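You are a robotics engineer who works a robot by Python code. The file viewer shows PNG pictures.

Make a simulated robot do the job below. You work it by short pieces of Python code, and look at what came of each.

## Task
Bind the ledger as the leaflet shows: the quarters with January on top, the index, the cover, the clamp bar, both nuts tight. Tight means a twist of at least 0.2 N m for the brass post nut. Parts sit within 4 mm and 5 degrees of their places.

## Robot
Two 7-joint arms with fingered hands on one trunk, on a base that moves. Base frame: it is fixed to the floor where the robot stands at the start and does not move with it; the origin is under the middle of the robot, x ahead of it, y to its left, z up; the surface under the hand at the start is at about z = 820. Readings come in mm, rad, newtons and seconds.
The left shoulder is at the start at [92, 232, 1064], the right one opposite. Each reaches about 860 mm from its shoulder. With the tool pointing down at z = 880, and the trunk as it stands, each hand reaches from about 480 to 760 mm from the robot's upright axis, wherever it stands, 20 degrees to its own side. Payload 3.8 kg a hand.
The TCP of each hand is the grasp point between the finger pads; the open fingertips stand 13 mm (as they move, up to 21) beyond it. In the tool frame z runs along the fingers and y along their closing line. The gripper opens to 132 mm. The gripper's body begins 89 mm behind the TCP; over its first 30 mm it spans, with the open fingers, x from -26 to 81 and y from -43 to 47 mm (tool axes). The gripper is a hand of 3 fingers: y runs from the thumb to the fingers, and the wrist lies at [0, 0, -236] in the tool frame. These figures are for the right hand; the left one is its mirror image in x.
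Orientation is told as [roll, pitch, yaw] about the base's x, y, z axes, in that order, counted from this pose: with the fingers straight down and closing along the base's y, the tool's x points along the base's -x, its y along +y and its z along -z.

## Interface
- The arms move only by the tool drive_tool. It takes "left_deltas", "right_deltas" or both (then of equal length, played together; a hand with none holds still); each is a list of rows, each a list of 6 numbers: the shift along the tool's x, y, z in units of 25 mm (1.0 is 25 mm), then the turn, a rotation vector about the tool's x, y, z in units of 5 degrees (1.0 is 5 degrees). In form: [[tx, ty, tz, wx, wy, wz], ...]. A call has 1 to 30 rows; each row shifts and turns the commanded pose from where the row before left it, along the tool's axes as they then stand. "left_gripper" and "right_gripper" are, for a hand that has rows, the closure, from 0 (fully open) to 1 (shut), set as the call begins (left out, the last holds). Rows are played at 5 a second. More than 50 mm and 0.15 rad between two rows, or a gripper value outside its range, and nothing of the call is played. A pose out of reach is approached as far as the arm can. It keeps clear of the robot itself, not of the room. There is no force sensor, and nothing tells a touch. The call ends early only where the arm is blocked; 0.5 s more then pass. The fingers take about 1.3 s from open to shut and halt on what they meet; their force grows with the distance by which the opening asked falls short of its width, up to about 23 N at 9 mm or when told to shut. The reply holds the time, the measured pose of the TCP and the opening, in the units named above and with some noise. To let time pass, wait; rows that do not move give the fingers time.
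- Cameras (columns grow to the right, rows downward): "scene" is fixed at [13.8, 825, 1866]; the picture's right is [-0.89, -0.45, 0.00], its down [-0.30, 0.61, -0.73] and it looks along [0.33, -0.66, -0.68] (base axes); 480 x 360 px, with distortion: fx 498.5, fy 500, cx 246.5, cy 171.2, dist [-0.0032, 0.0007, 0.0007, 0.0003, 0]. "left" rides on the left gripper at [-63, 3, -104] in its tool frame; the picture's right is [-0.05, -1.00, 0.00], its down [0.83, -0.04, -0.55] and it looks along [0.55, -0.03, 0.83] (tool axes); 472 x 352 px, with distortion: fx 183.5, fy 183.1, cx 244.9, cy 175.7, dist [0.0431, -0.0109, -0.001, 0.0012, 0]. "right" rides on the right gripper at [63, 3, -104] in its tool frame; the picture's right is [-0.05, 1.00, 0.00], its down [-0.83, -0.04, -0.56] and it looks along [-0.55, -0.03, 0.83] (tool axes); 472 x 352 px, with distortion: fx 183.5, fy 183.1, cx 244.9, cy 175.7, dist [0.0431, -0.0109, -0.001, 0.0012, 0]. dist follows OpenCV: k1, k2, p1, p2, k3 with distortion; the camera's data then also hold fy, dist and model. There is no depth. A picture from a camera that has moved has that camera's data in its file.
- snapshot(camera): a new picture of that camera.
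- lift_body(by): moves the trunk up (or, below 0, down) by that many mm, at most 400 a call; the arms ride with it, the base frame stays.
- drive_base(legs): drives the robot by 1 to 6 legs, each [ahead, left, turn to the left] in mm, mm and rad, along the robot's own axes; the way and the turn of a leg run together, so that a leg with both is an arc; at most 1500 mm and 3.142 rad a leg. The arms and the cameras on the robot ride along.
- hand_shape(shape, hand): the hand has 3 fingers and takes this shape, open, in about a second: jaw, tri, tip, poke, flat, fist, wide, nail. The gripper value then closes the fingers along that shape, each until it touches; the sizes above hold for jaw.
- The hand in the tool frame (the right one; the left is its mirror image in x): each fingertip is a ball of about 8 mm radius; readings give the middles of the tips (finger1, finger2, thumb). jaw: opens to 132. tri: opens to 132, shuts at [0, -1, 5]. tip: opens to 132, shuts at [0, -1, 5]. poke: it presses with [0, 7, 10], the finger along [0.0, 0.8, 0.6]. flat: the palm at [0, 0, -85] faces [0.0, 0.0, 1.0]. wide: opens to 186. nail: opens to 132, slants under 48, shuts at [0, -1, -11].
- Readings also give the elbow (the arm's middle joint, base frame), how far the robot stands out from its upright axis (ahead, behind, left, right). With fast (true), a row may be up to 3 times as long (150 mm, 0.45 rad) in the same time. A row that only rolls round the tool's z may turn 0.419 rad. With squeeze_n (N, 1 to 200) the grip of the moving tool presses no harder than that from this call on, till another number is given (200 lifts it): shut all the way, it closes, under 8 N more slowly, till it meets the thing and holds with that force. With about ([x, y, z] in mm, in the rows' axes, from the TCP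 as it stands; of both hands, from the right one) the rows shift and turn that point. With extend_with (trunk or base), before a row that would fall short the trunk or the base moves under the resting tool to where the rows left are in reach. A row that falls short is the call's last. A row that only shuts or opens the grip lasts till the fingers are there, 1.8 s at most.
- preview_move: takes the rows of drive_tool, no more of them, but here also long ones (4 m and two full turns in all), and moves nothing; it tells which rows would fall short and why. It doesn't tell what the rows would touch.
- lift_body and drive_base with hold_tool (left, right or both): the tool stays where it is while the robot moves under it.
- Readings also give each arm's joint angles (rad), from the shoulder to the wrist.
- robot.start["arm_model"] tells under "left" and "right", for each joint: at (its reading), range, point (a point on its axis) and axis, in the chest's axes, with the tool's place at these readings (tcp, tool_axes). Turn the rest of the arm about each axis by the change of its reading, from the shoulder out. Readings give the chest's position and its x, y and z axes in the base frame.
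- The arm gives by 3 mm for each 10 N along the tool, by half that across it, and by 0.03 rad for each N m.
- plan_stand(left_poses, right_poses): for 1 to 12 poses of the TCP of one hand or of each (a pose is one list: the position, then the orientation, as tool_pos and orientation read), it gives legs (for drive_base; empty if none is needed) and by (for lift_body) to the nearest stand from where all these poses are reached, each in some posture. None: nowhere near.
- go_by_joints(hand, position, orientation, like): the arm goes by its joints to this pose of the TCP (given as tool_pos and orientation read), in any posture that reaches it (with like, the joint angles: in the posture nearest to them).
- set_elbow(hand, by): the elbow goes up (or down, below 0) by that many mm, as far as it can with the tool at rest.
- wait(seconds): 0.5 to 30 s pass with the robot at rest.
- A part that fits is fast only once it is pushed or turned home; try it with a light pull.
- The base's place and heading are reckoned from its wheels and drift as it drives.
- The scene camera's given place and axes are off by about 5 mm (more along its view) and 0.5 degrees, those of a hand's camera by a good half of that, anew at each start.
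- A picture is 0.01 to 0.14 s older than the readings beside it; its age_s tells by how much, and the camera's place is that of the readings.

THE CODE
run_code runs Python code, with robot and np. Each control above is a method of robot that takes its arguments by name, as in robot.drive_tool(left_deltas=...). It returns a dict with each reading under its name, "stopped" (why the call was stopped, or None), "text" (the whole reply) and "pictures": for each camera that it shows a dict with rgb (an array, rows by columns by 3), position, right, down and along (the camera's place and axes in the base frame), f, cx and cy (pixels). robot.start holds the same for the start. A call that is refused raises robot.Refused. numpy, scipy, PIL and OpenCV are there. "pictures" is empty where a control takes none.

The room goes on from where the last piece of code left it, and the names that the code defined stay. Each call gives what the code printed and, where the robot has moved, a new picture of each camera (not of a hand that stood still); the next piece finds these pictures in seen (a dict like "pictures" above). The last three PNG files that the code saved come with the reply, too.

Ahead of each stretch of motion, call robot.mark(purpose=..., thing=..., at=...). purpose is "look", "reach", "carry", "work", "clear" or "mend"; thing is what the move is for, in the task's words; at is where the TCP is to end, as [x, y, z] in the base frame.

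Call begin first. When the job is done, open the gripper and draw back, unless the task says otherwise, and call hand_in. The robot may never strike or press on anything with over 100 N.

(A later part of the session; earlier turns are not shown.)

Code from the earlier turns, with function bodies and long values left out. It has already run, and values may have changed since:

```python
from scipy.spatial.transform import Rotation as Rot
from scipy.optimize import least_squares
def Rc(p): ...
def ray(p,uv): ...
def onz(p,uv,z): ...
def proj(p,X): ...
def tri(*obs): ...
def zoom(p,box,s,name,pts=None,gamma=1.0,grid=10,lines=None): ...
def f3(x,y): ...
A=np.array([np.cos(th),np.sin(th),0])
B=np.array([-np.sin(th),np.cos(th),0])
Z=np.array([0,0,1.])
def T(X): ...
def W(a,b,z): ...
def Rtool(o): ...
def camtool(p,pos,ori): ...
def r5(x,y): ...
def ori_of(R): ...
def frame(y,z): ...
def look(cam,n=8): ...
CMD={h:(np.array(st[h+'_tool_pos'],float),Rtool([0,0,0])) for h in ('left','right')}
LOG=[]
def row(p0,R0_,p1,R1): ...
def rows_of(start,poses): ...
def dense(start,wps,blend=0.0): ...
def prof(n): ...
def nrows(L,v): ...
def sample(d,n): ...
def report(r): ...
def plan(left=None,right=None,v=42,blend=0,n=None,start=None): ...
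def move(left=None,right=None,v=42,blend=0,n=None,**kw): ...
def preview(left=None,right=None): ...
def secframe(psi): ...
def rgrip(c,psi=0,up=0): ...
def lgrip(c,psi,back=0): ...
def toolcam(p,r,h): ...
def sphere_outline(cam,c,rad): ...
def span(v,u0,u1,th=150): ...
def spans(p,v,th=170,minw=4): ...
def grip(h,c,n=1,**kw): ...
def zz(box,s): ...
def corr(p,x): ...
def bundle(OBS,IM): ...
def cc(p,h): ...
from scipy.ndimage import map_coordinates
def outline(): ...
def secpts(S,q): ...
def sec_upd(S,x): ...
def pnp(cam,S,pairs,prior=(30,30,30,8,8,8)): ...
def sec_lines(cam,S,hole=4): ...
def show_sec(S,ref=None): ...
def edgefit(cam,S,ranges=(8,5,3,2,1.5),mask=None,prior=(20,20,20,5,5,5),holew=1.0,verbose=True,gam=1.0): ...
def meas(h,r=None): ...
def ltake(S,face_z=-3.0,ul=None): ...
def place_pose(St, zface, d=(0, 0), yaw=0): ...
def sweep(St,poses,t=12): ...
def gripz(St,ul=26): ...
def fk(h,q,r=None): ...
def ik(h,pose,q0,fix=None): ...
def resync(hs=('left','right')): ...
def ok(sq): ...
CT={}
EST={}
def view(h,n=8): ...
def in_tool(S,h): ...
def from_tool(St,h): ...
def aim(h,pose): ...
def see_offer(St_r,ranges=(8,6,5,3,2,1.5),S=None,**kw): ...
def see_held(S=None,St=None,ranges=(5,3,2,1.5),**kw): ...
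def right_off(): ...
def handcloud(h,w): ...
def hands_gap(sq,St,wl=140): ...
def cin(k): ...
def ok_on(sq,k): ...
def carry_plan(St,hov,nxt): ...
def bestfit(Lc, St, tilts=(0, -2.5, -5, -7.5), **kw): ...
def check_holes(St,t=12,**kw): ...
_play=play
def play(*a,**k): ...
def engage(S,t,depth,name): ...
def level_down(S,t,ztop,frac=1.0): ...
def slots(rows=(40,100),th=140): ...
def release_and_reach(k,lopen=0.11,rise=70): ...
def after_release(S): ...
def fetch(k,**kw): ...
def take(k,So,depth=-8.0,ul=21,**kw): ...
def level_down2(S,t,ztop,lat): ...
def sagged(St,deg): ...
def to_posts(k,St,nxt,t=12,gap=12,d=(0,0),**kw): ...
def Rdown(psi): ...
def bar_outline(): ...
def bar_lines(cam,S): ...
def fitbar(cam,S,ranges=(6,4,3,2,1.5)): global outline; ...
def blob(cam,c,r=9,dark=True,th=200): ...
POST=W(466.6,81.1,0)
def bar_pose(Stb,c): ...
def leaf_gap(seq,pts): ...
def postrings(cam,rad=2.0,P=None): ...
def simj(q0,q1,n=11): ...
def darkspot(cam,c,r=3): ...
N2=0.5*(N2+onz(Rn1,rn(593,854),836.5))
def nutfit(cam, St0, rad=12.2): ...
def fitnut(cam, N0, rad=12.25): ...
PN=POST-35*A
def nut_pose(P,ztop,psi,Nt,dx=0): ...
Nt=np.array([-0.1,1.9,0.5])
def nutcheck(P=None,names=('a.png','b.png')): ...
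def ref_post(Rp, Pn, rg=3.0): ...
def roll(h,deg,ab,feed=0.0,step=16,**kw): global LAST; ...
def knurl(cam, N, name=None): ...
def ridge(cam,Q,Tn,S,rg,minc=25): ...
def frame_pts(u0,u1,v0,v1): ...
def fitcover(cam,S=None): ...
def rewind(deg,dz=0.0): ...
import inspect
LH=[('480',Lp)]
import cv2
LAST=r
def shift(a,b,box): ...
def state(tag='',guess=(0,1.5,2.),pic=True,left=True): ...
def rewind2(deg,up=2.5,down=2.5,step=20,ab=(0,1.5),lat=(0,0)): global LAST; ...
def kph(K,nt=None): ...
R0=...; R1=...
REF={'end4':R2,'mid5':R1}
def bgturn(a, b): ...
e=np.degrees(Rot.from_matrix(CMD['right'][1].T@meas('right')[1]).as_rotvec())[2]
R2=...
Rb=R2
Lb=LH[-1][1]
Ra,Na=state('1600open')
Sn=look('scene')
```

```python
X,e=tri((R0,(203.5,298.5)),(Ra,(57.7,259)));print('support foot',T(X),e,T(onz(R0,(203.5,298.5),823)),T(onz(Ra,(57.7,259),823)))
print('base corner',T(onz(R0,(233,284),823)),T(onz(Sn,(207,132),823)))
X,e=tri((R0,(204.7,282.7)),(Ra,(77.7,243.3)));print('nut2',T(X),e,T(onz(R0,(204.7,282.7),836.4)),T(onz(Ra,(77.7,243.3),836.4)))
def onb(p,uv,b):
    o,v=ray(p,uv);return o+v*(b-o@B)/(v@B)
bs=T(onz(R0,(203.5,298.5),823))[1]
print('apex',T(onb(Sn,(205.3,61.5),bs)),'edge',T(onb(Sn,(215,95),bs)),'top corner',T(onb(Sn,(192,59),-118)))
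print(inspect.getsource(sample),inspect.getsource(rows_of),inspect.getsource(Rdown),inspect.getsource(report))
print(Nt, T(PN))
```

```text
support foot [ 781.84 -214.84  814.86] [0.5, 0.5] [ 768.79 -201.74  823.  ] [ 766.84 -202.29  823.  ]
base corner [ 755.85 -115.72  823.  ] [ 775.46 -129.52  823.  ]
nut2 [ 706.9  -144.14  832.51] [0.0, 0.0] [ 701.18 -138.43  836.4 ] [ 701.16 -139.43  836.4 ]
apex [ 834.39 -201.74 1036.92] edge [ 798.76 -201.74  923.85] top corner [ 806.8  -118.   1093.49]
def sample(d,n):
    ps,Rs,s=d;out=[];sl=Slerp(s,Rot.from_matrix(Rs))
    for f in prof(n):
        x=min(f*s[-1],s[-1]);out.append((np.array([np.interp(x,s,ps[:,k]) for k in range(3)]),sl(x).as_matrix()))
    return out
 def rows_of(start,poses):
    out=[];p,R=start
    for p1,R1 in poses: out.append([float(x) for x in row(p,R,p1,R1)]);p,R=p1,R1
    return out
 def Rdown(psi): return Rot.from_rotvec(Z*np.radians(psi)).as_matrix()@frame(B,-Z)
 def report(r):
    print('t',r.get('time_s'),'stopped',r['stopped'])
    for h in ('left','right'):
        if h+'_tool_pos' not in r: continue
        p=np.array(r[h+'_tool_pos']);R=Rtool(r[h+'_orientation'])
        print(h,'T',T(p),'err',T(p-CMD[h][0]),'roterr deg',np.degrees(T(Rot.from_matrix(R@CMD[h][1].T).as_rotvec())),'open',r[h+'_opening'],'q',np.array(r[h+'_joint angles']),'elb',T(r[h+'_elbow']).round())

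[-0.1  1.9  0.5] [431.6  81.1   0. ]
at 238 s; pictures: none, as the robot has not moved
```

```python
def path2(wps,psi0,psi1,n,f0=0.0,f1=1.0,blend=20):
    R=Rdown(psi0);d=dense((CMD['right'][0],R),[(w,R) for w in wps],blend);sq=sample(d,n)
    i0=int(round(f0*n));i1=int(round(f1*n));fr=np.r_[np.zeros(i0),prof(i1-i0),np.ones(n-i1)]
    return {'right':[(p,Rdown(psi0+(psi1-psi0)*f)) for (p,_),f in zip(sq,fr)]}
def psi_of(R):
    y=R[:,1];return (np.degrees(np.arctan2(y@B,y@A))-90)%360
ps=psi_of(CMD['right'][1]);print(ps,np.degrees(Rot.from_matrix(CMD['right'][1].T@Rdown(ps)).as_rotvec()))
N2=W(703.5,-140.5,836.4);Rk=Rdown(270);hov=N2-1.7*Rk[:,1];hov[2]=866
p0=CMD['right'][0]
seq=path2([p0+Z*36,W(570,10,948),W(690,-126,925),hov+Z*20,hov],ps,270,19,f0=0.15,f1=0.95)
for p,R in seq['right']: print(T(p).round(1),round(psi_of(R)))
rw=np.array(rows_of(CMD['right'],seq['right']));print(np.abs(rw).max(0),leaf_gap(seq['right'],handcloud('right',44)))
good=ok(seq);print(good)
if good:
    robot.mark(purpose="reach",thing="second brass nut",at=[round(float(x),1) for x in hov])
    try: r=play(seq,rg=0.68)
    except robot.Refused as e: print('refused',e)
```

```text
10.000000000000014 [ 0.  0. -0.]
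[502.5  79.  913.3] 10
[502.9  78.5 928.8] 10
[513.1  68.2 942.9] 10
[528.1  52.9 944.6] 16
[543.1  37.5 945.8] 31
[558.1  22.1 947. ] 51
[572.9   6.5 946.9] 70
[587.2  -9.4 944.7] 90
[601.3 -25.5 942. ] 110
[615.4 -41.5 939.3] 130
[629.5 -57.5 936.6] 150
[643.7 -73.5 933.9] 170
[657.8 -89.5 931.2] 190
[ 671.9 -105.5  928.5] 210
[ 685.6 -121.1  923.3] 229
[ 695.1 -132.3  908. ] 249
[ 700.  -138.3  888. ] 264
[ 701.8 -140.5  872.9] 270
[ 701.8 -140.5  866. ] 270
[0.85 0.85 0.8  0.   0.   3.98] 19.6
True
refused row 5 steps farther than a row can; nothing moved
at 238 s; pictures: scene
```

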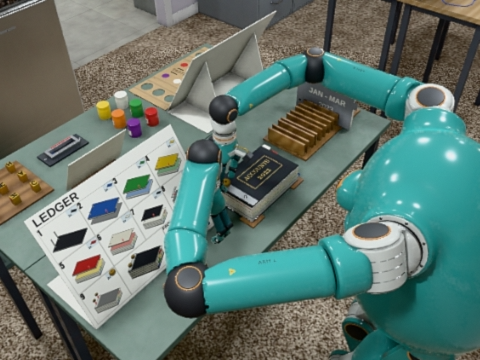

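```python
seq=path2([p0+Z*38,W(570,10,950),W(690,-126,925),hov+Z*20,hov],ps,270,23,f0=0.15,f1=0.95)
rw=np.array(rows_of(CMD['right'],seq['right']));print(np.abs(rw).max(0),leaf_gap(seq['right'],handcloud('right',44)))
robot.mark(purpose="reach",thing="second brass nut",at=[round(float(x),1) for x in hov])
r=play(seq,rg=0.68,fast=True)
Rp=view('right');p,R=EST['right'];N=fitnut(Rp,R.T@(N2-p));N=fitnut(Rp,N);print('nut top',T(p+R@N),'tcp',T(p),LAST['right_fingertips'])
zoom(Rp,(180,90,320,215),7,'a.png',lines=nutfit(Rp,N)[:2],gamma=0.8)
Lp=view('left',16);LH.append(('nut1 snug',Lp));zoom(Lp,(230,235,330,290),11,'b.png',gamma=0.8)
```

```text
[0.7  0.7  0.67 0.   0.   3.04] 19.1
t 243.3 stopped None
left T [399.37 257.15 938.7 ] err [-0.63  2.15  3.7 ] roterr deg [-0.06 -0.4   0.08] open 37.3 q [ 1.52  1.05 -0.98  1.96 -1.59  1.71  1.  ] elb [ 215.  491. 1136.]
right T [ 700.56 -144.14  869.7 ] err [-1.24 -3.64  3.7 ] roterr deg [ 0.06  0.11 -0.58] open 42.7 q [ 1.64  0.83 -1.24  0.78 -1.59  1.5  -2.6 ] elb [ 434. -268. 1129.]
nut in tool [ 3.55  3.39 34.16] pts 96 96
nut in tool [ 3.48  3.4  34.33] pts 96 97
nut top [ 703.7  -140.98  834.82] tcp [ 700.34 -144.44  869.16] [[12.0, 29.1, 5.1], [-12.2, 28.9, 4.9], [0.4, -30.1, 3.4]]
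at 243 s; pictures: scene, right, a.png, b.png
```

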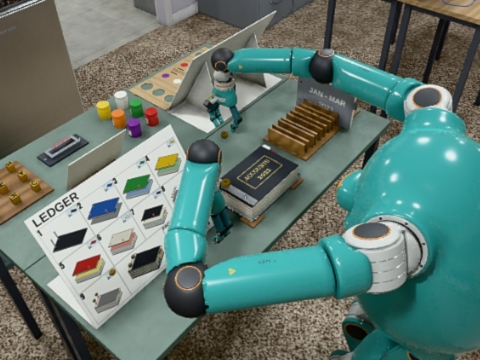

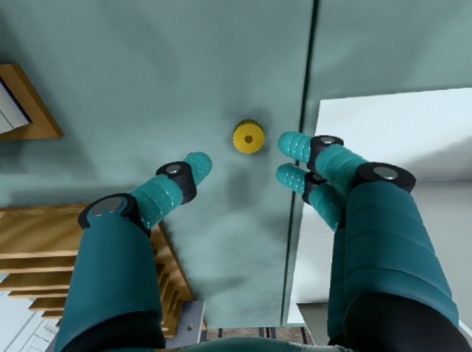

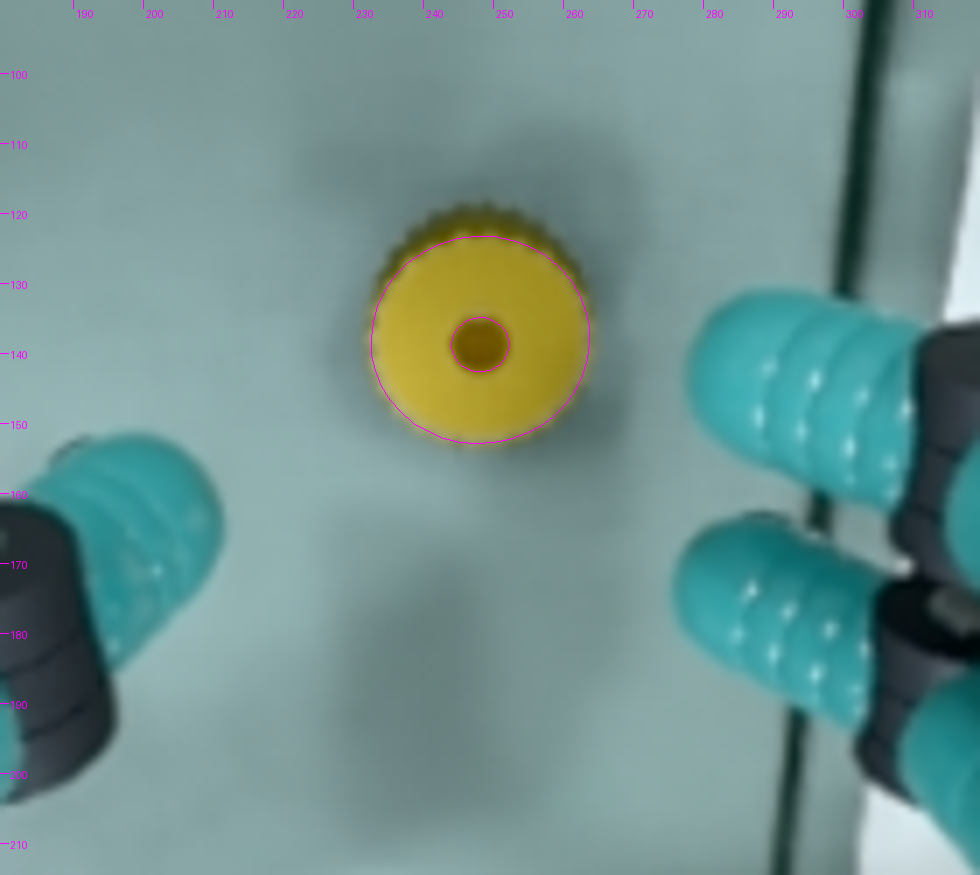

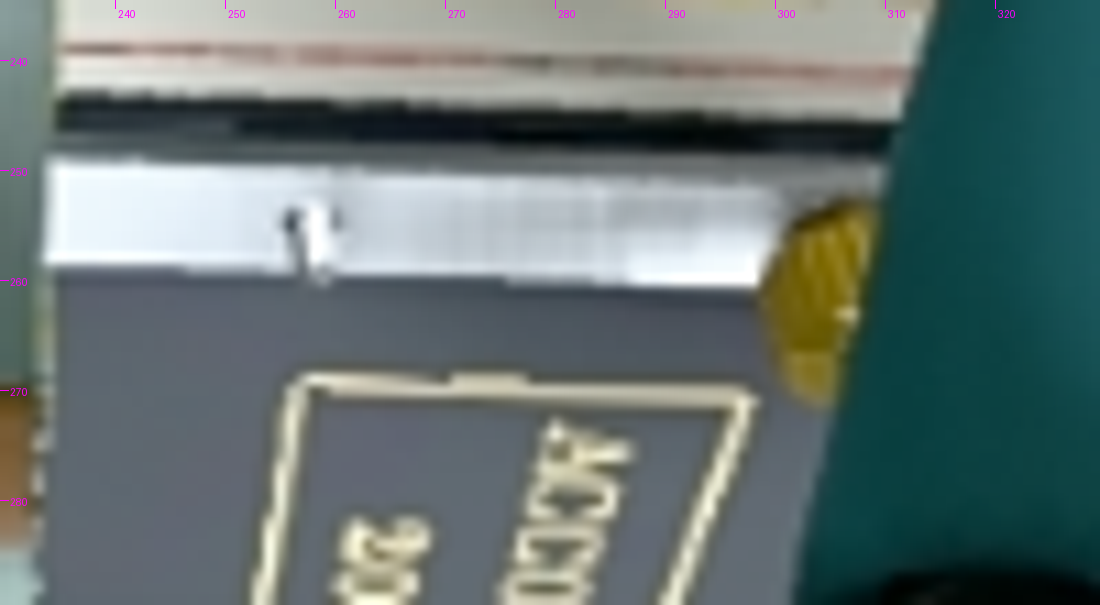

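```python
CMD['right']=(EST['right'][0].copy(),Rdown(270-0.38))
p,R=CMD['right'];tgt=(p+R@np.array([4.3,1.7,31.7]),R)
robot.mark(purpose="reach",thing="second brass nut",at=[round(float(x),1) for x in tgt[0]])
seq=plan(right=[(p+R@np.array([4.3,1.7,16]),R),tgt],v=11,blend=6);print(len(seq['right']))
r=play(seq,rg=0.71)
Rp=view('right');N=fitnut(Rp,np.array([-0.5,1.7,1.5]));print(LAST['right_fingertips'])
if abs(N[0]+0.5)<2 and abs(N[1]-1.7)<2 and -1<N[2]<4:
    r=grip('right',1.0)
    Rp=view('right');N=fitnut(Rp,N);print(LAST['right_fingertips'],T(EST['right'][0]))
zoom(Rp,(190,100,310,215),7,'a.png',lines=nutfit(Rp,N)[:2],gamma=0.8)
```

```text
5
t 244.6 stopped None
left T [399.37 257.15 938.6 ] err [-0.63  2.15  3.6 ] roterr deg [-0.06 -0.4   0.08] open 37.3 q [ 1.52  1.05 -0.98  1.96 -1.59  1.71  1.  ] elb [ 215.  491. 1136.]
right T [ 702.44 -139.81  836.8 ] err [ 0.37  0.34 -0.66] roterr deg [ 0.06  0.11 -0.31] open 36.9 q [ 1.6   0.77 -1.25  0.72 -1.6   1.45 -2.62] elb [ 429. -256. 1116.]
nut in tool [-1.34  1.79  1.92] pts 96 94
[[12.3, 27.2, 5.7], [-11.7, 27.0, 4.7], [-0.1, -28.4, 4.5]]
t 246.2 stopped None
left T [399.37 257.15 938.6 ] err [-0.63  2.15  3.6 ] roterr deg [-0.06 -0.4   0.08] open 37.3 q [ 1.52  1.05 -0.98  1.96 -1.59  1.71  1.  ] elb [ 215.  491. 1136.]
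right T [ 702.49 -140.    836.9 ] err [ 0.42  0.15 -0.56] roterr deg [ 0.06  0.11 -0.31] open 17.1 q [ 1.6   0.77 -1.25  0.72 -1.6   1.45 -2.62] elb [ 429. -256. 1116.]
nut in tool [-3.28  3.88  2.96] pts 86 75
[[11.5, 15.3, 3.9], [-12.5, 17.7, 4.3], [0.1, -13.6, 3.2]] [ 701.45 -139.96  837.59]
at 246 s; pictures: scene, right, a.png
```

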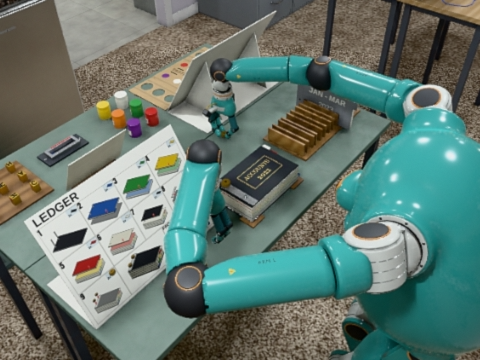

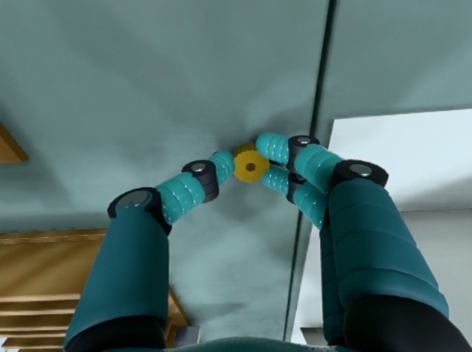

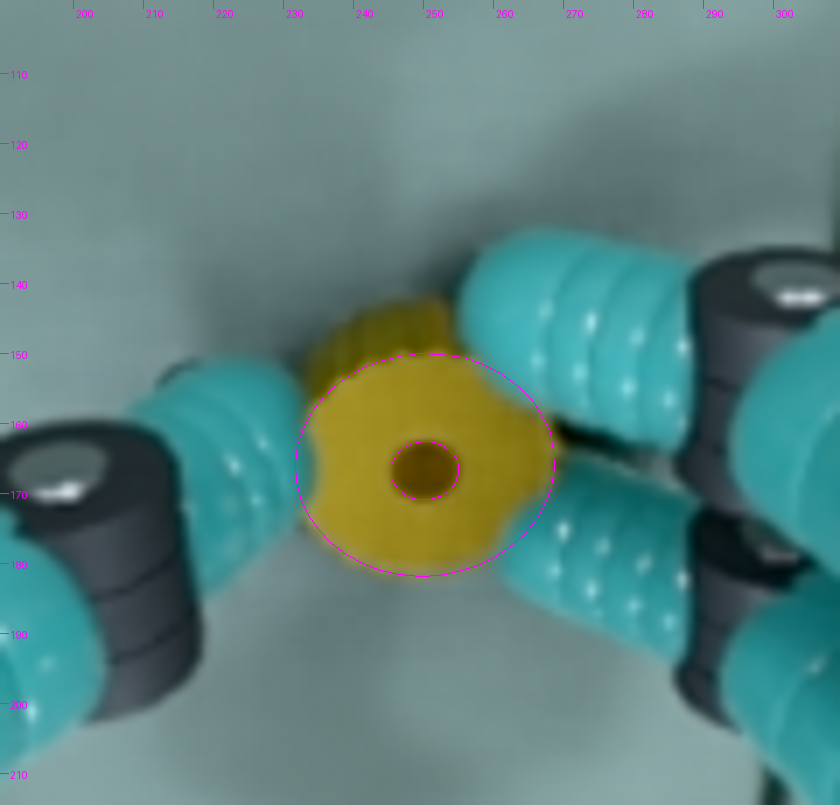

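```python
Rh=Rp;Nh=N.copy()
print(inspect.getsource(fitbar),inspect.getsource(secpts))
def toolpose(cam):
    c,M=CT['right'];R=Rc(cam)@M.T;return cam['position']-R@c,R
def posttop(cam,S,h=9.0,u0=-35,rg=2.5):
    a=np.linspace(0,2*np.pi,36,endpoint=False);img=cam['f64'].mean(2);best=None
    up=np.sign(S[1][2,2])
    for du in np.arange(-rg,rg+.01,0.1):
        for dv in np.arange(-rg,rg+.01,0.1):
            ring=lambda r:proj(cam,secpts(S,np.c_[u0+du+r*np.cos(a),dv+r*np.sin(a),0*a+up*h]))
            u1,u2=ring(1.5),ring(2.4);s=(map_coordinates(img,[u1[:,1],u1[:,0]],order=1)-map_coordinates(img,[u2[:,1],u2[:,0]],order=1)).mean()
            if best is None or s>best[0]: best=(s,u0+du,dv)
    return np.array(best)
SB0=(POST+Z*889,np.array([A,-B,Z]).T)
out=[]
for nm,cam in (('1600open',Ra),('end4',REF['end4']),('grip5',R0)):
    S=fitbar(cam,SB0,(5,3,2,1.5));p,R=toolpose(cam);Nn=fitnut(cam,np.array([-1.5,1.5,3.5]))
    print(nm,'bar',T(S[0]),'tilt',np.degrees(T(S[1][:,2])[:2]),'yaw',np.degrees(S[1][:,0]@B),'nut in bar',(p+R@Nn-S[0])@S[1],'post',posttop(cam,S))
    out.append(S)
S=out[0];pt=posttop(Ra,S);a=np.linspace(0,6.29,30)
zoom(Ra,(245,5,290,50),20,'a.png',lines=bar_lines(Ra,S)+[proj(Ra,secpts(S,np.c_[pt[1]+r*np.cos(a),pt[2]+r*np.sin(a),0*a+h])) for r,h in ((2,9),(3,8),(3,0))],gamma=0.8)
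zoom(Ra,(245,5,290,50),20,'b.png',gamma=0.8)
```

```text
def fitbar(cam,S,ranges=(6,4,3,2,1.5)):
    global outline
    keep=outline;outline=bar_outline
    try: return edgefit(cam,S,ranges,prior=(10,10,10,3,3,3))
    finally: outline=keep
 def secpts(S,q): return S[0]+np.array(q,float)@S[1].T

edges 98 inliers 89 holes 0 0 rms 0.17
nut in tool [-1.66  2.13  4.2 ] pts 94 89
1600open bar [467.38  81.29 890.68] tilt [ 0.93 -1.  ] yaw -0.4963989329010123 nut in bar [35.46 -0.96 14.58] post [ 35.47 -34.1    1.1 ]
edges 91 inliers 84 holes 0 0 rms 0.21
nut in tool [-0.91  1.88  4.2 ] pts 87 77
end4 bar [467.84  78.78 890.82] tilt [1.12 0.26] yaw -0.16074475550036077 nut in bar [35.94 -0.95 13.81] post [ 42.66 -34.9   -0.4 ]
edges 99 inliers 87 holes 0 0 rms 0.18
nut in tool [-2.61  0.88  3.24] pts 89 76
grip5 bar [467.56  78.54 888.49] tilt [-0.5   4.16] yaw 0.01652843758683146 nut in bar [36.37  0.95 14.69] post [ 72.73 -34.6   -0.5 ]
at 246 s; pictures: a.png, b.png
```

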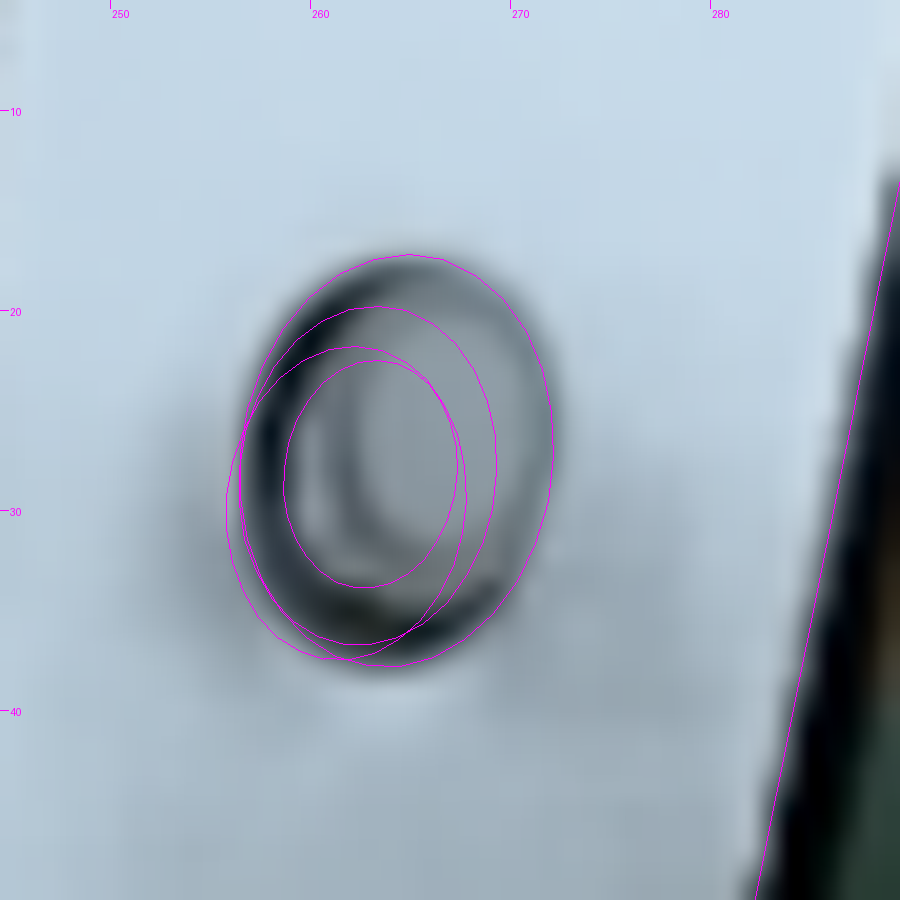

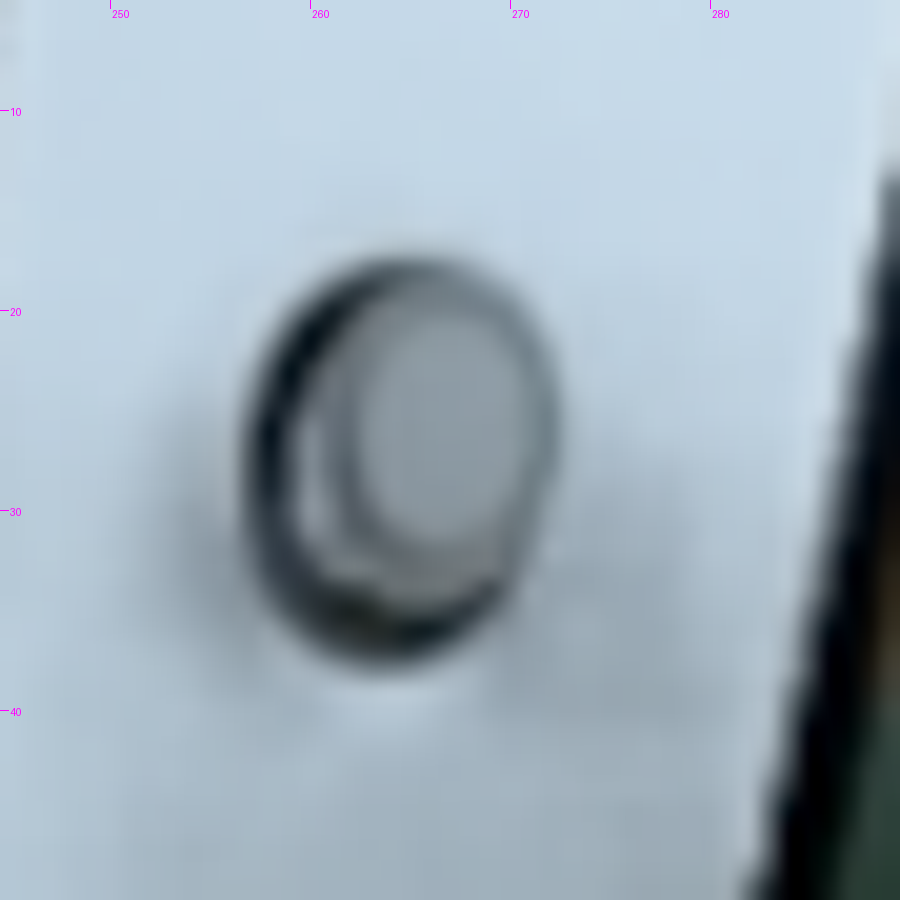

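```python
def fitbar2(cam,S=None,ranges=(6,4,3,2,1.5)):
    global outline
    keep=outline;outline=bar_outline
    try: return edgefit(cam,S or SB0,ranges,prior=(10,10,10,.05,.05,3))
    finally: outline=keep
S=fitbar2(Ra);p,R=toolpose(Ra);Nn=fitnut(Ra,np.array([-1.5,1.5,3.5]))
print('bar',T(S[0]),np.degrees(T(S[1][:,2])[:2]),'yaw',np.degrees(S[1][:,0]@B),'nut',(p+R@Nn-S[0])@S[1])
X=onz(Ra,(266.6,25.4),S[0][2]+9);print('near post in bar',(X-S[0])@S[1],T(X))
u=proj(Ra,[p+R@Nn])[0]
for h in (14,15,16): print(h,(onz(Ra,u,S[0][2]+h)-S[0])@S[1])
```

```text
edges 97 inliers 89 holes 0 0 rms 0.17
nut in tool [-1.66  2.13  4.2 ] pts 94 89
bar [467.39  81.29 890.74] [0.96 0.2 ] yaw -0.5100320349978321 nut [35.46 -0.65 14.55]
near post in bar [-35.33  -0.18   8.41] [432.2   81.82 899.74]
14 [35.43 -0.65 14.6 ]
15 [34.84 -0.55 15.59]
16 [34.26 -0.45 16.58]
at 246 s; pictures: none, as the robot has not moved
```

```python
PNB=np.array([-35.33,-0.18]);PN2=W(432.0,81.6,0)
c,M=CT['right'];tc=dict(Rh);tc['position']=c;tc['right'],tc['down'],tc['along']=M.T
def nut_at(N,z): return c+(N-c)*(z-c[2])/(N[2]-c[2])
Nt2=nut_at(Nh,1.7)+np.array([0.4,0,0]);print(Nt2)
Rk=Rdown(343);hov=np.r_[PN2[:2],918.5]-Rk@Nt2
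p0=CMD['right'][0];ps=psi_of(CMD['right'][1])
seq=path2([p0+Z*45,W(660,-105,925),W(590,-50,942),hov+Z*20,hov],ps,343,20,f0=0.12,f1=0.9)
rw=np.array(rows_of(CMD['right'],seq['right']));print(np.abs(rw).max(0),leaf_gap(seq['right'],handcloud('right',17)))
print([T(p).round().tolist() for p,R in seq['right']])
if ok(seq):
    robot.mark(purpose="carry",thing="second brass nut to the near post",at=[round(float(x),1) for x in hov])
    r=play(seq)
    Rp=view('right',16);p,R=toolpose(Rp);N=fitnut(Rp,Nh);print(LAST['right_fingertips'],'tcp',T(p))
    S=fitbar2(Rp);print('bar',T(S[0]),np.degrees(T(S[1][:,2])[:2]),'yaw',np.degrees(S[1][:,0]@B))
    Nw=p+R@nut_at(N,1.7);print('nut in bar',(Nw-S[0])@S[1],'want',PNB)
    zoom(Rp,(170,50,330,260),5,'a.png',lines=nutfit(Rp,N)[:2]+bar_lines(Rp,S),gamma=0.8)
    Lp=view('left',16);LH.append(('hover2',Lp));zoom(Lp,(225,235,325,300),11,'b.png',gamma=0.8)
```

```text
[-2.13  3.87  1.7 ]
[0.93 0.53 0.89 0.   0.   1.04] 73.9
[[702.0, -140.0, 845.0], [702.0, -140.0, 862.0], [697.0, -136.0, 884.0], [685.0, -126.0, 900.0], [671.0, -114.0, 914.0], [655.0, -101.0, 925.0], [637.0, -87.0, 931.0], [619.0, -73.0, 935.0], [601.0, -59.0, 939.0], [583.0, -44.0, 942.0], [565.0, -30.0, 942.0], [546.0, -15.0, 942.0], [528.0, -1.0, 941.0], [510.0, 14.0, 941.0], [492.0, 28.0, 941.0], [473.0, 43.0, 941.0], [455.0, 57.0, 940.0], [437.0, 72.0, 939.0], [429.0, 79.0, 928.0], [429.0, 79.0, 920.0]]
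t 250.6 stopped None
left T [399.39 257.05 938.7 ] err [-0.61  2.05  3.7 ] roterr deg [-0.06 -0.4   0.08] open 37.3 q [ 1.52  1.05 -0.98  1.96 -1.59  1.71  1.  ] elb [ 215.  491. 1136.]
right T [429.09  82.17 917.3 ] err [ 0.25  3.65 -2.9 ] roterr deg [ 0.1   0.33 -0.35] open 17.3 q [ 1.75  0.7  -1.24  1.79 -1.58  1.58 -2.72] elb [ 436. -218. 1148.]
nut in tool [-3.27  3.72  3.02] pts 87 69
[[11.5, 15.3, 3.9], [-13.4, 16.7, 4.9], [0.1, -13.6, 3.2]] tcp [428.16  81.86 917.22]
edges 103 inliers 78 holes 0 0 rms 0.25
bar [461.86  82.08 892.01] [0.01 0.01] yaw -0.3717076652944681
nut in bar [-30.25  -2.38  23.49] want [-35.33  -0.18]
at 251 s; pictures: scene, right, a.png, b.png
```

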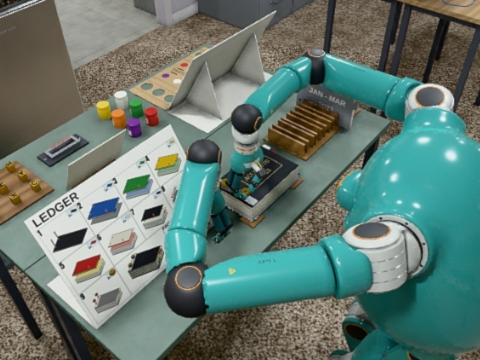

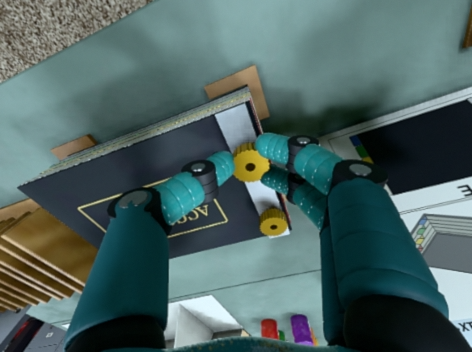

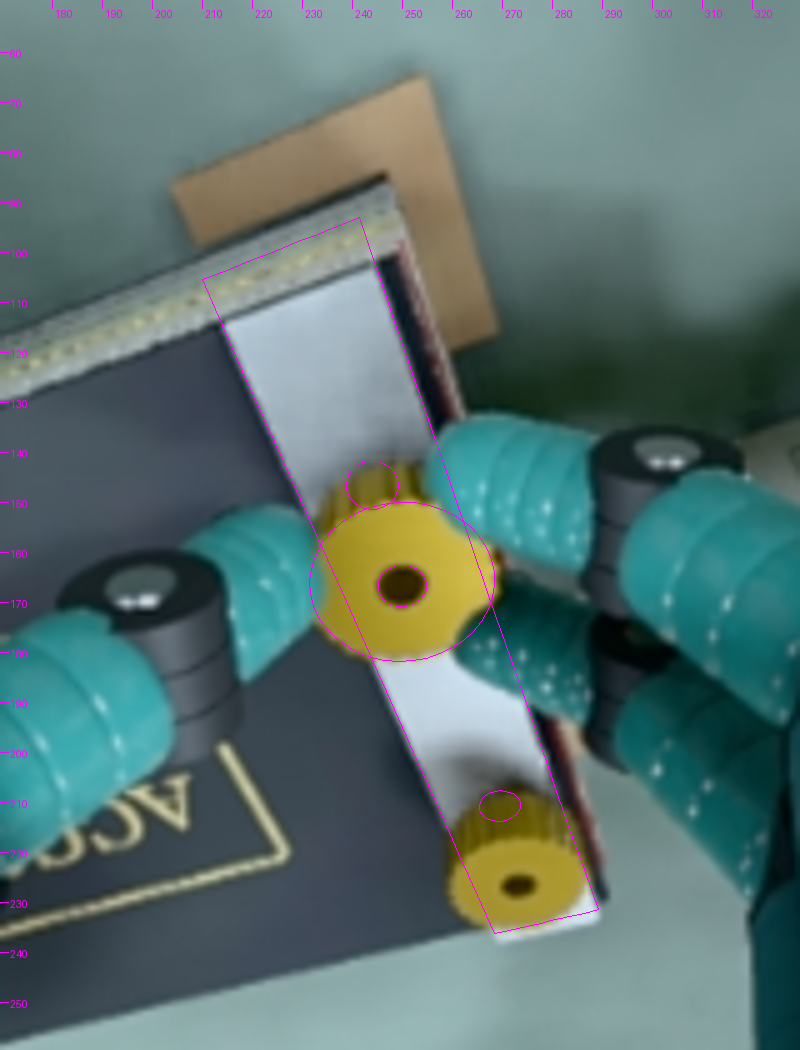

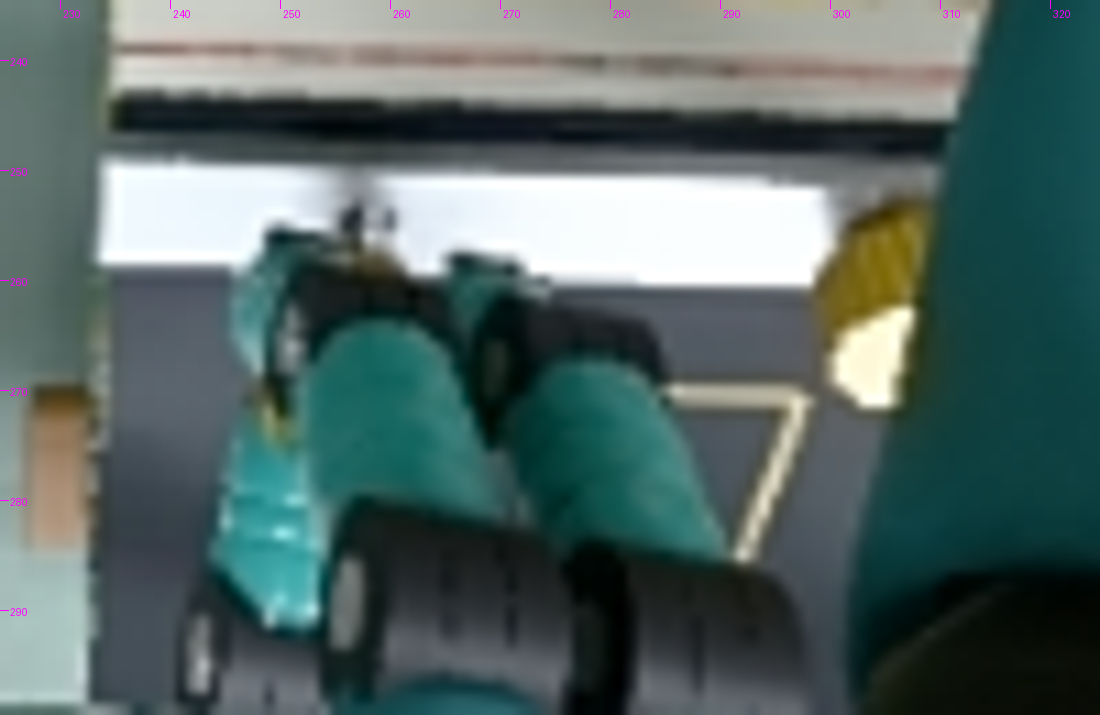

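```python
def barfit(cam,S0=None):
    S0=S0 or (W(467.4,81.3,890.3),Rot.from_rotvec(Z*np.radians(-0.5)).as_matrix()@SB0[1])
    return fitbar2(cam,S0,(3,2.5,2,1.5))
S0=(W(467.6,81.5,890.0),Rot.from_rotvec(Z*np.radians(-0.5)).as_matrix()@SB0[1])
S=barfit(Rp,S0);print('bar',T(S[0]),np.degrees(T(S[1][:,2])[:2]),'yaw',np.degrees(S[1][:,0]@B))
p,R=toolpose(Rp)
for z in (1.2,1.7,2.2,3.0):
    Nw=p+R@nut_at(N,z);print(z,'nut in bar',(Nw-S[0])@S[1],'want',PNB)
N1=fitnut(Rp,R.T@(secpts(S,[(35.46,-0.65,14.55)])[0]-p));print('nut1 in bar',(p+R@N1-S[0])@S[1])
u=proj(Rp,[p+R@N1])[0];X=onz(Rp,u,S[0][2]+14.55);print('nut1 at known height',(X-S[0])@S[1])
zoom(Rp,(195,85,305,250),6,'a.png',lines=nutfit(Rp,N)[:2]+nutfit(Rp,N1)[:2]+bar_lines(Rp,S),gamma=0.8)
```

```text
edges 97 inliers 70 holes 0 0 rms 0.23
bar [468.17  81.91 891.56] [0.09 0.02] yaw -0.42444885503410934
1.2 nut in bar [-36.89  -2.56  24.39] want [-35.33  -0.18]
1.7 nut in bar [-36.6   -2.48  23.89] want [-35.33  -0.18]
2.2 nut in bar [-36.32  -2.39  23.39] want [-35.33  -0.18]
3.0 nut in bar [-35.86  -2.26  22.59] want [-35.33  -0.18]
nut in tool [-73.11  22.48  12.06] pts 94 84
nut1 in bar [36.39  0.   13.22]
nut1 at known height [34.79 -0.24 14.61]
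at 251 s; pictures: a.png
```

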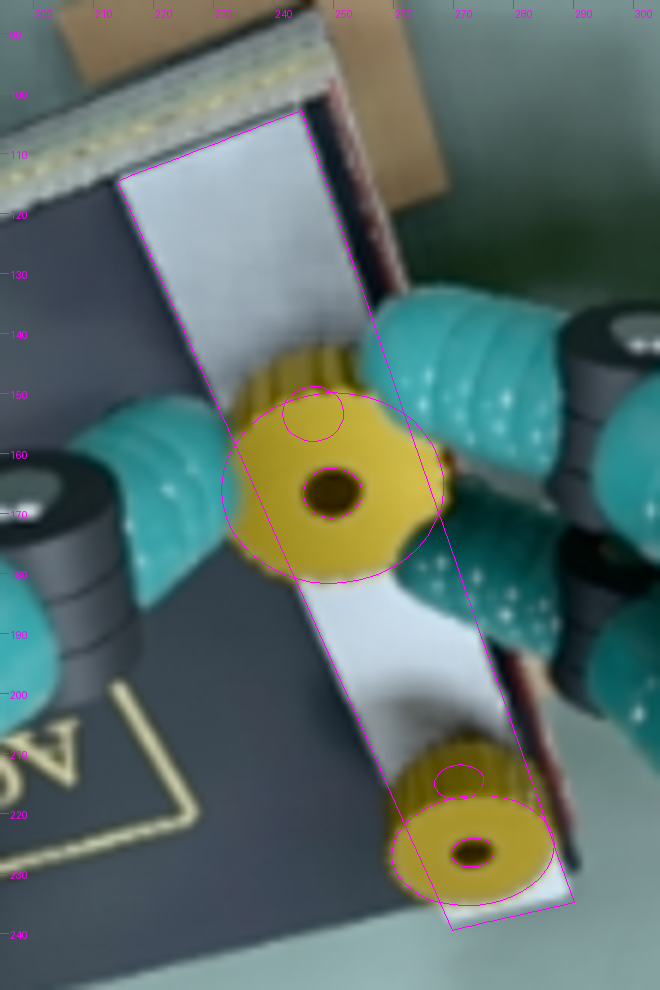

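```python
def fitbar3(cam,S,mask=None,tilt=1.0):
    global outline
    keep=outline;outline=bar_outline
    try: return edgefit(cam,S,(3,2.5,2,1.5,1.5),prior=(10,10,10,tilt,tilt,3),mask=mask)
    finally: outline=keep
def msk(Q,U):
    hid=((U[:,1]>128)&(U[:,1]<203)&(U[:,0]>252))|((U[:,1]>146)&(U[:,1]<184))|((U[:,1]>205)&(U[:,1]<235)&(U[:,0]<272))|((U[:,1]>203)&(U[:,1]<229)&(U[:,0]>272))
    return ~hid
for tl in (0.05,0.3,2):
    S=fitbar3(Rp,(W(467.6,81.7,890.3),Rot.from_rotvec(B*np.radians(0.5)+Z*np.radians(-0.5)).as_matrix()@SB0[1]),msk,tl)
    print('bar',T(S[0]),np.degrees(T(S[1][:,2])[:2]),'yaw',np.degrees(S[1][:,0]@B))
    Nw=p+R@nut_at(N,1.7);print('  nut in bar',(Nw-S[0])@S[1],'want',PNB,' nut1',(p+R@N1-S[0])@S[1])
zoom(Rp,(195,85,305,250),6,'a.png',lines=nutfit(Rp,N)[:2]+nutfit(Rp,N1)[:2]+bar_lines(Rp,S),gamma=0.8)
print('nut2 - nut1 (table frame)',T(Nw-(p+R@N1)))
print(fitcover(Rp))
zoom(Lp,(243,243,278,278),28,'b.png',gamma=1.2)
zoom(LH[-2][1],(243,243,278,278),28,'c.png',gamma=1.2)
```

```text
edges 40 inliers 40 holes 0 0 rms 0.14
bar [468.22  81.66 890.7 ] [0.56 0.01] yaw -0.6104259049086193
  nut in bar [-36.86  -2.61  24.45] want [-35.33  -0.18]  nut1 [36.22 -0.37 14.38]
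edges 40 inliers 40 holes 0 0 rms 0.11
bar [468.02  81.81 891.25] [0.93 0.25] yaw -0.6275758627843726
  nut in bar [-36.81  -2.35  23.68] want [-35.33  -0.18]  nut1 [36.34 -0.18 14.06]
edges 39 inliers 39 holes 0 0 rms 0.11
bar [468.08  81.79 891.1 ] [0.85 1.  ] yaw -0.6226681230360713
  nut in bar [-36.83  -2.06  23.91] want [-35.33  -0.18]  nut1 [36.3  -0.   14.16]
nut2 - nut1 (table frame) [-72.96   3.02  10.79]
pts 99 tcp on cover (u,v,height) [ 93.83 -41.49  32.75] sd [0.06 0.1  0.11]
[ 93.83 -41.49  32.75]
at 251 s; pictures: a.png, b.png, c.png
```

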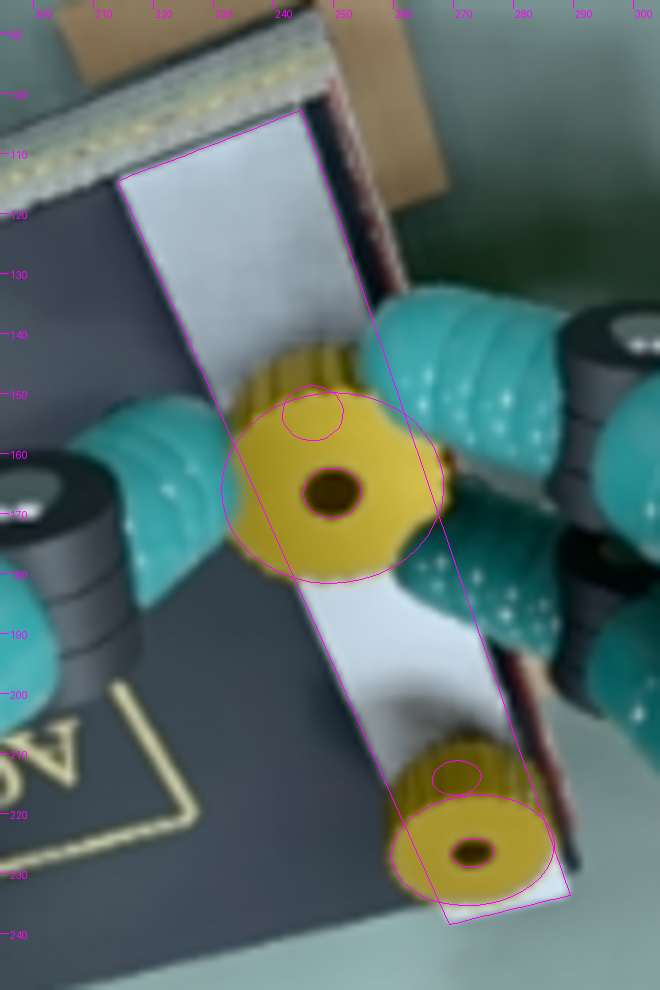

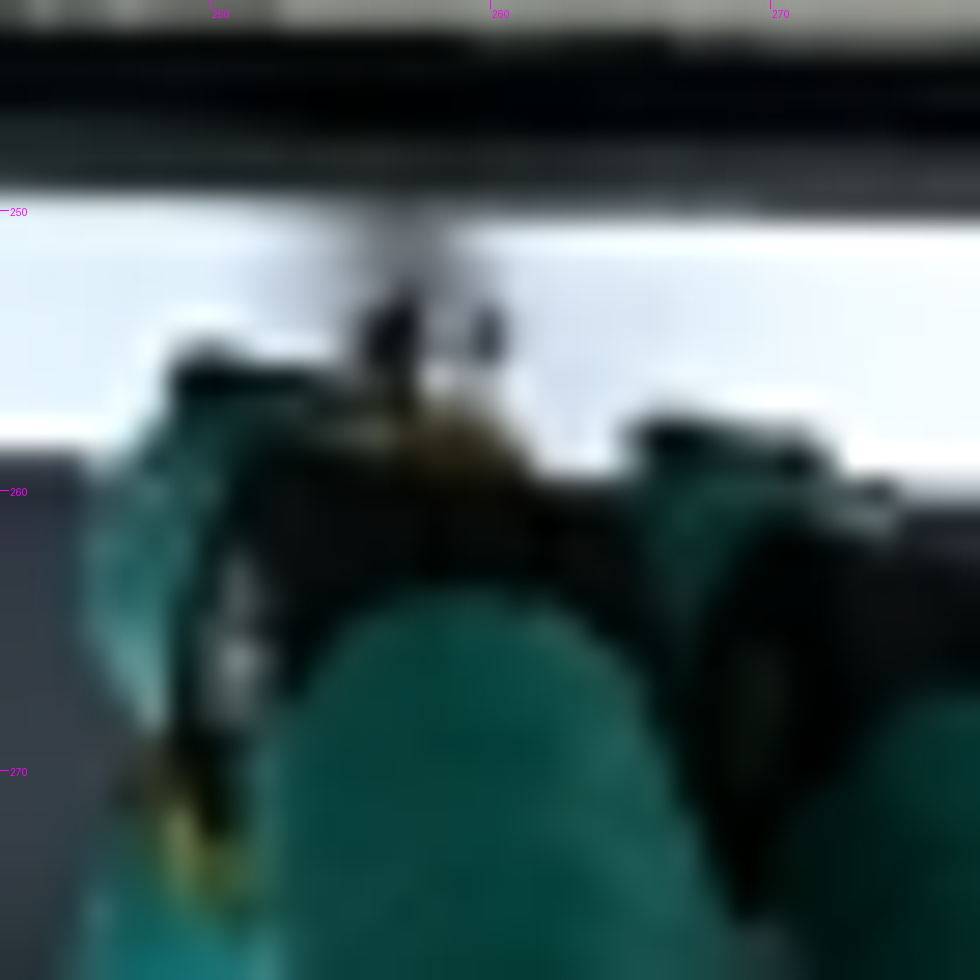

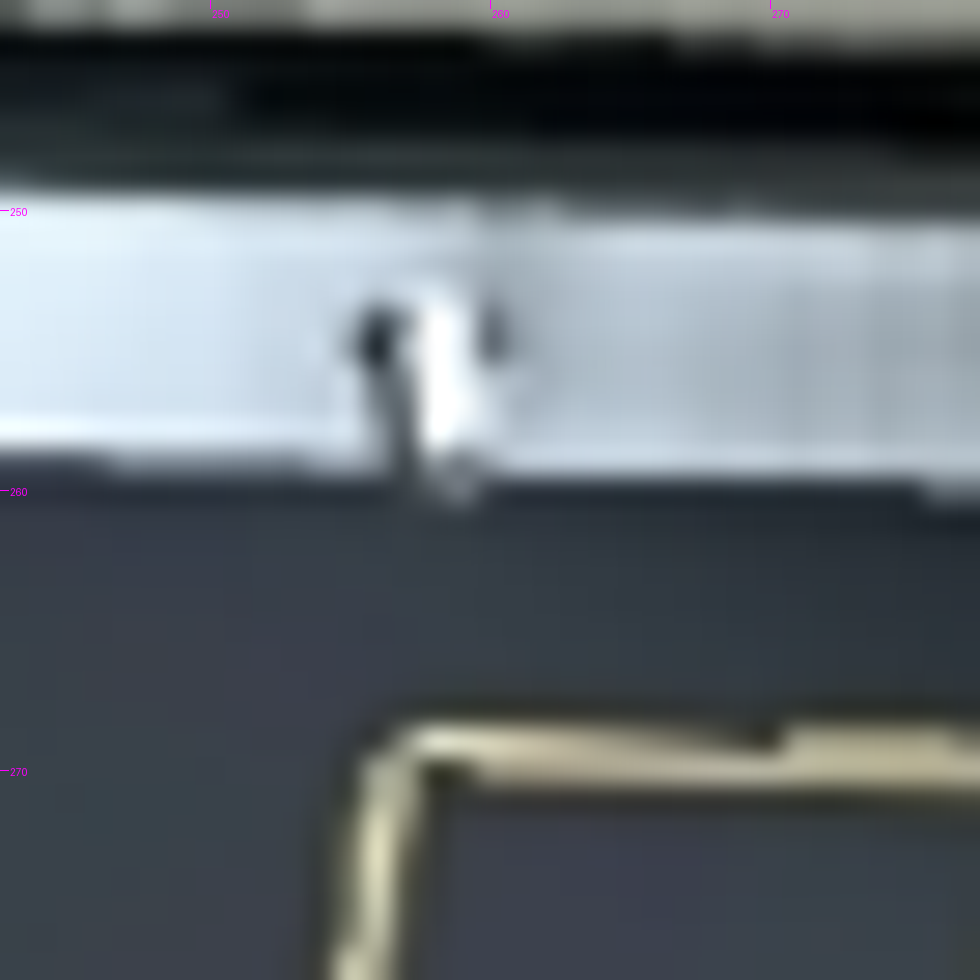

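```python
Lq=LH[-2][1]
def mskL(Q,U): return U[:,0]<296
SL=fitbar3(Lq,(W(467.6,81.7,890.3),SB0[1]),mskL,0.05);print(T(SL[0]),np.degrees(SL[1][:,0]@B))
print('post top px',proj(Lq,secpts(SL,[(-35.2,-0.2,8.5),(-35.2,-0.2,0)])))
print('shift between the two left pictures',shift(Lq,Lp,(236,222,296,246)))
a=np.linspace(0,6.29,60);L=[]
for u in (-37.2,):
    for h,rr in ((24.2,12.4),(11.5,12.4)): L.append(proj(Lq,secpts(SL,np.c_[u+rr*np.cos(a),-2.4+rr*np.sin(a),0*a+h])))
for h,rr in ((8.5,2),(0,3.9)): L.append(proj(Lq,secpts(SL,np.c_[-35.2+rr*np.cos(a),-0.2+rr*np.sin(a),0*a+h])))
L1=[proj(Lq,secpts(SL,np.c_[35+12.4*np.cos(a),-0.5+12.4*np.sin(a),0*a+h])) for h in (14.5,2,0)]
zoom(Lp,(240,245,275,285),24,'a.png',gamma=0.7,lines=L)
zoom(Lp,(240,245,275,285),24,'b.png',gamma=0.7)
zoom(Lq,(230,240,320,280),12,'c.png',gamma=0.9,lines=L[2:]+L1+bar_lines(Lq,SL)[:4])
```

```text
edges 81 inliers 74 holes 0 0 rms 0.11
[467.39  88.24 894.06] -0.038731967001915835
post top px [[258.96 260.28]
 [258.53 254.55]]
shift between the two left pictures [-0.03 -0.02]
at 251 s; pictures: a.png, b.png, c.png
```

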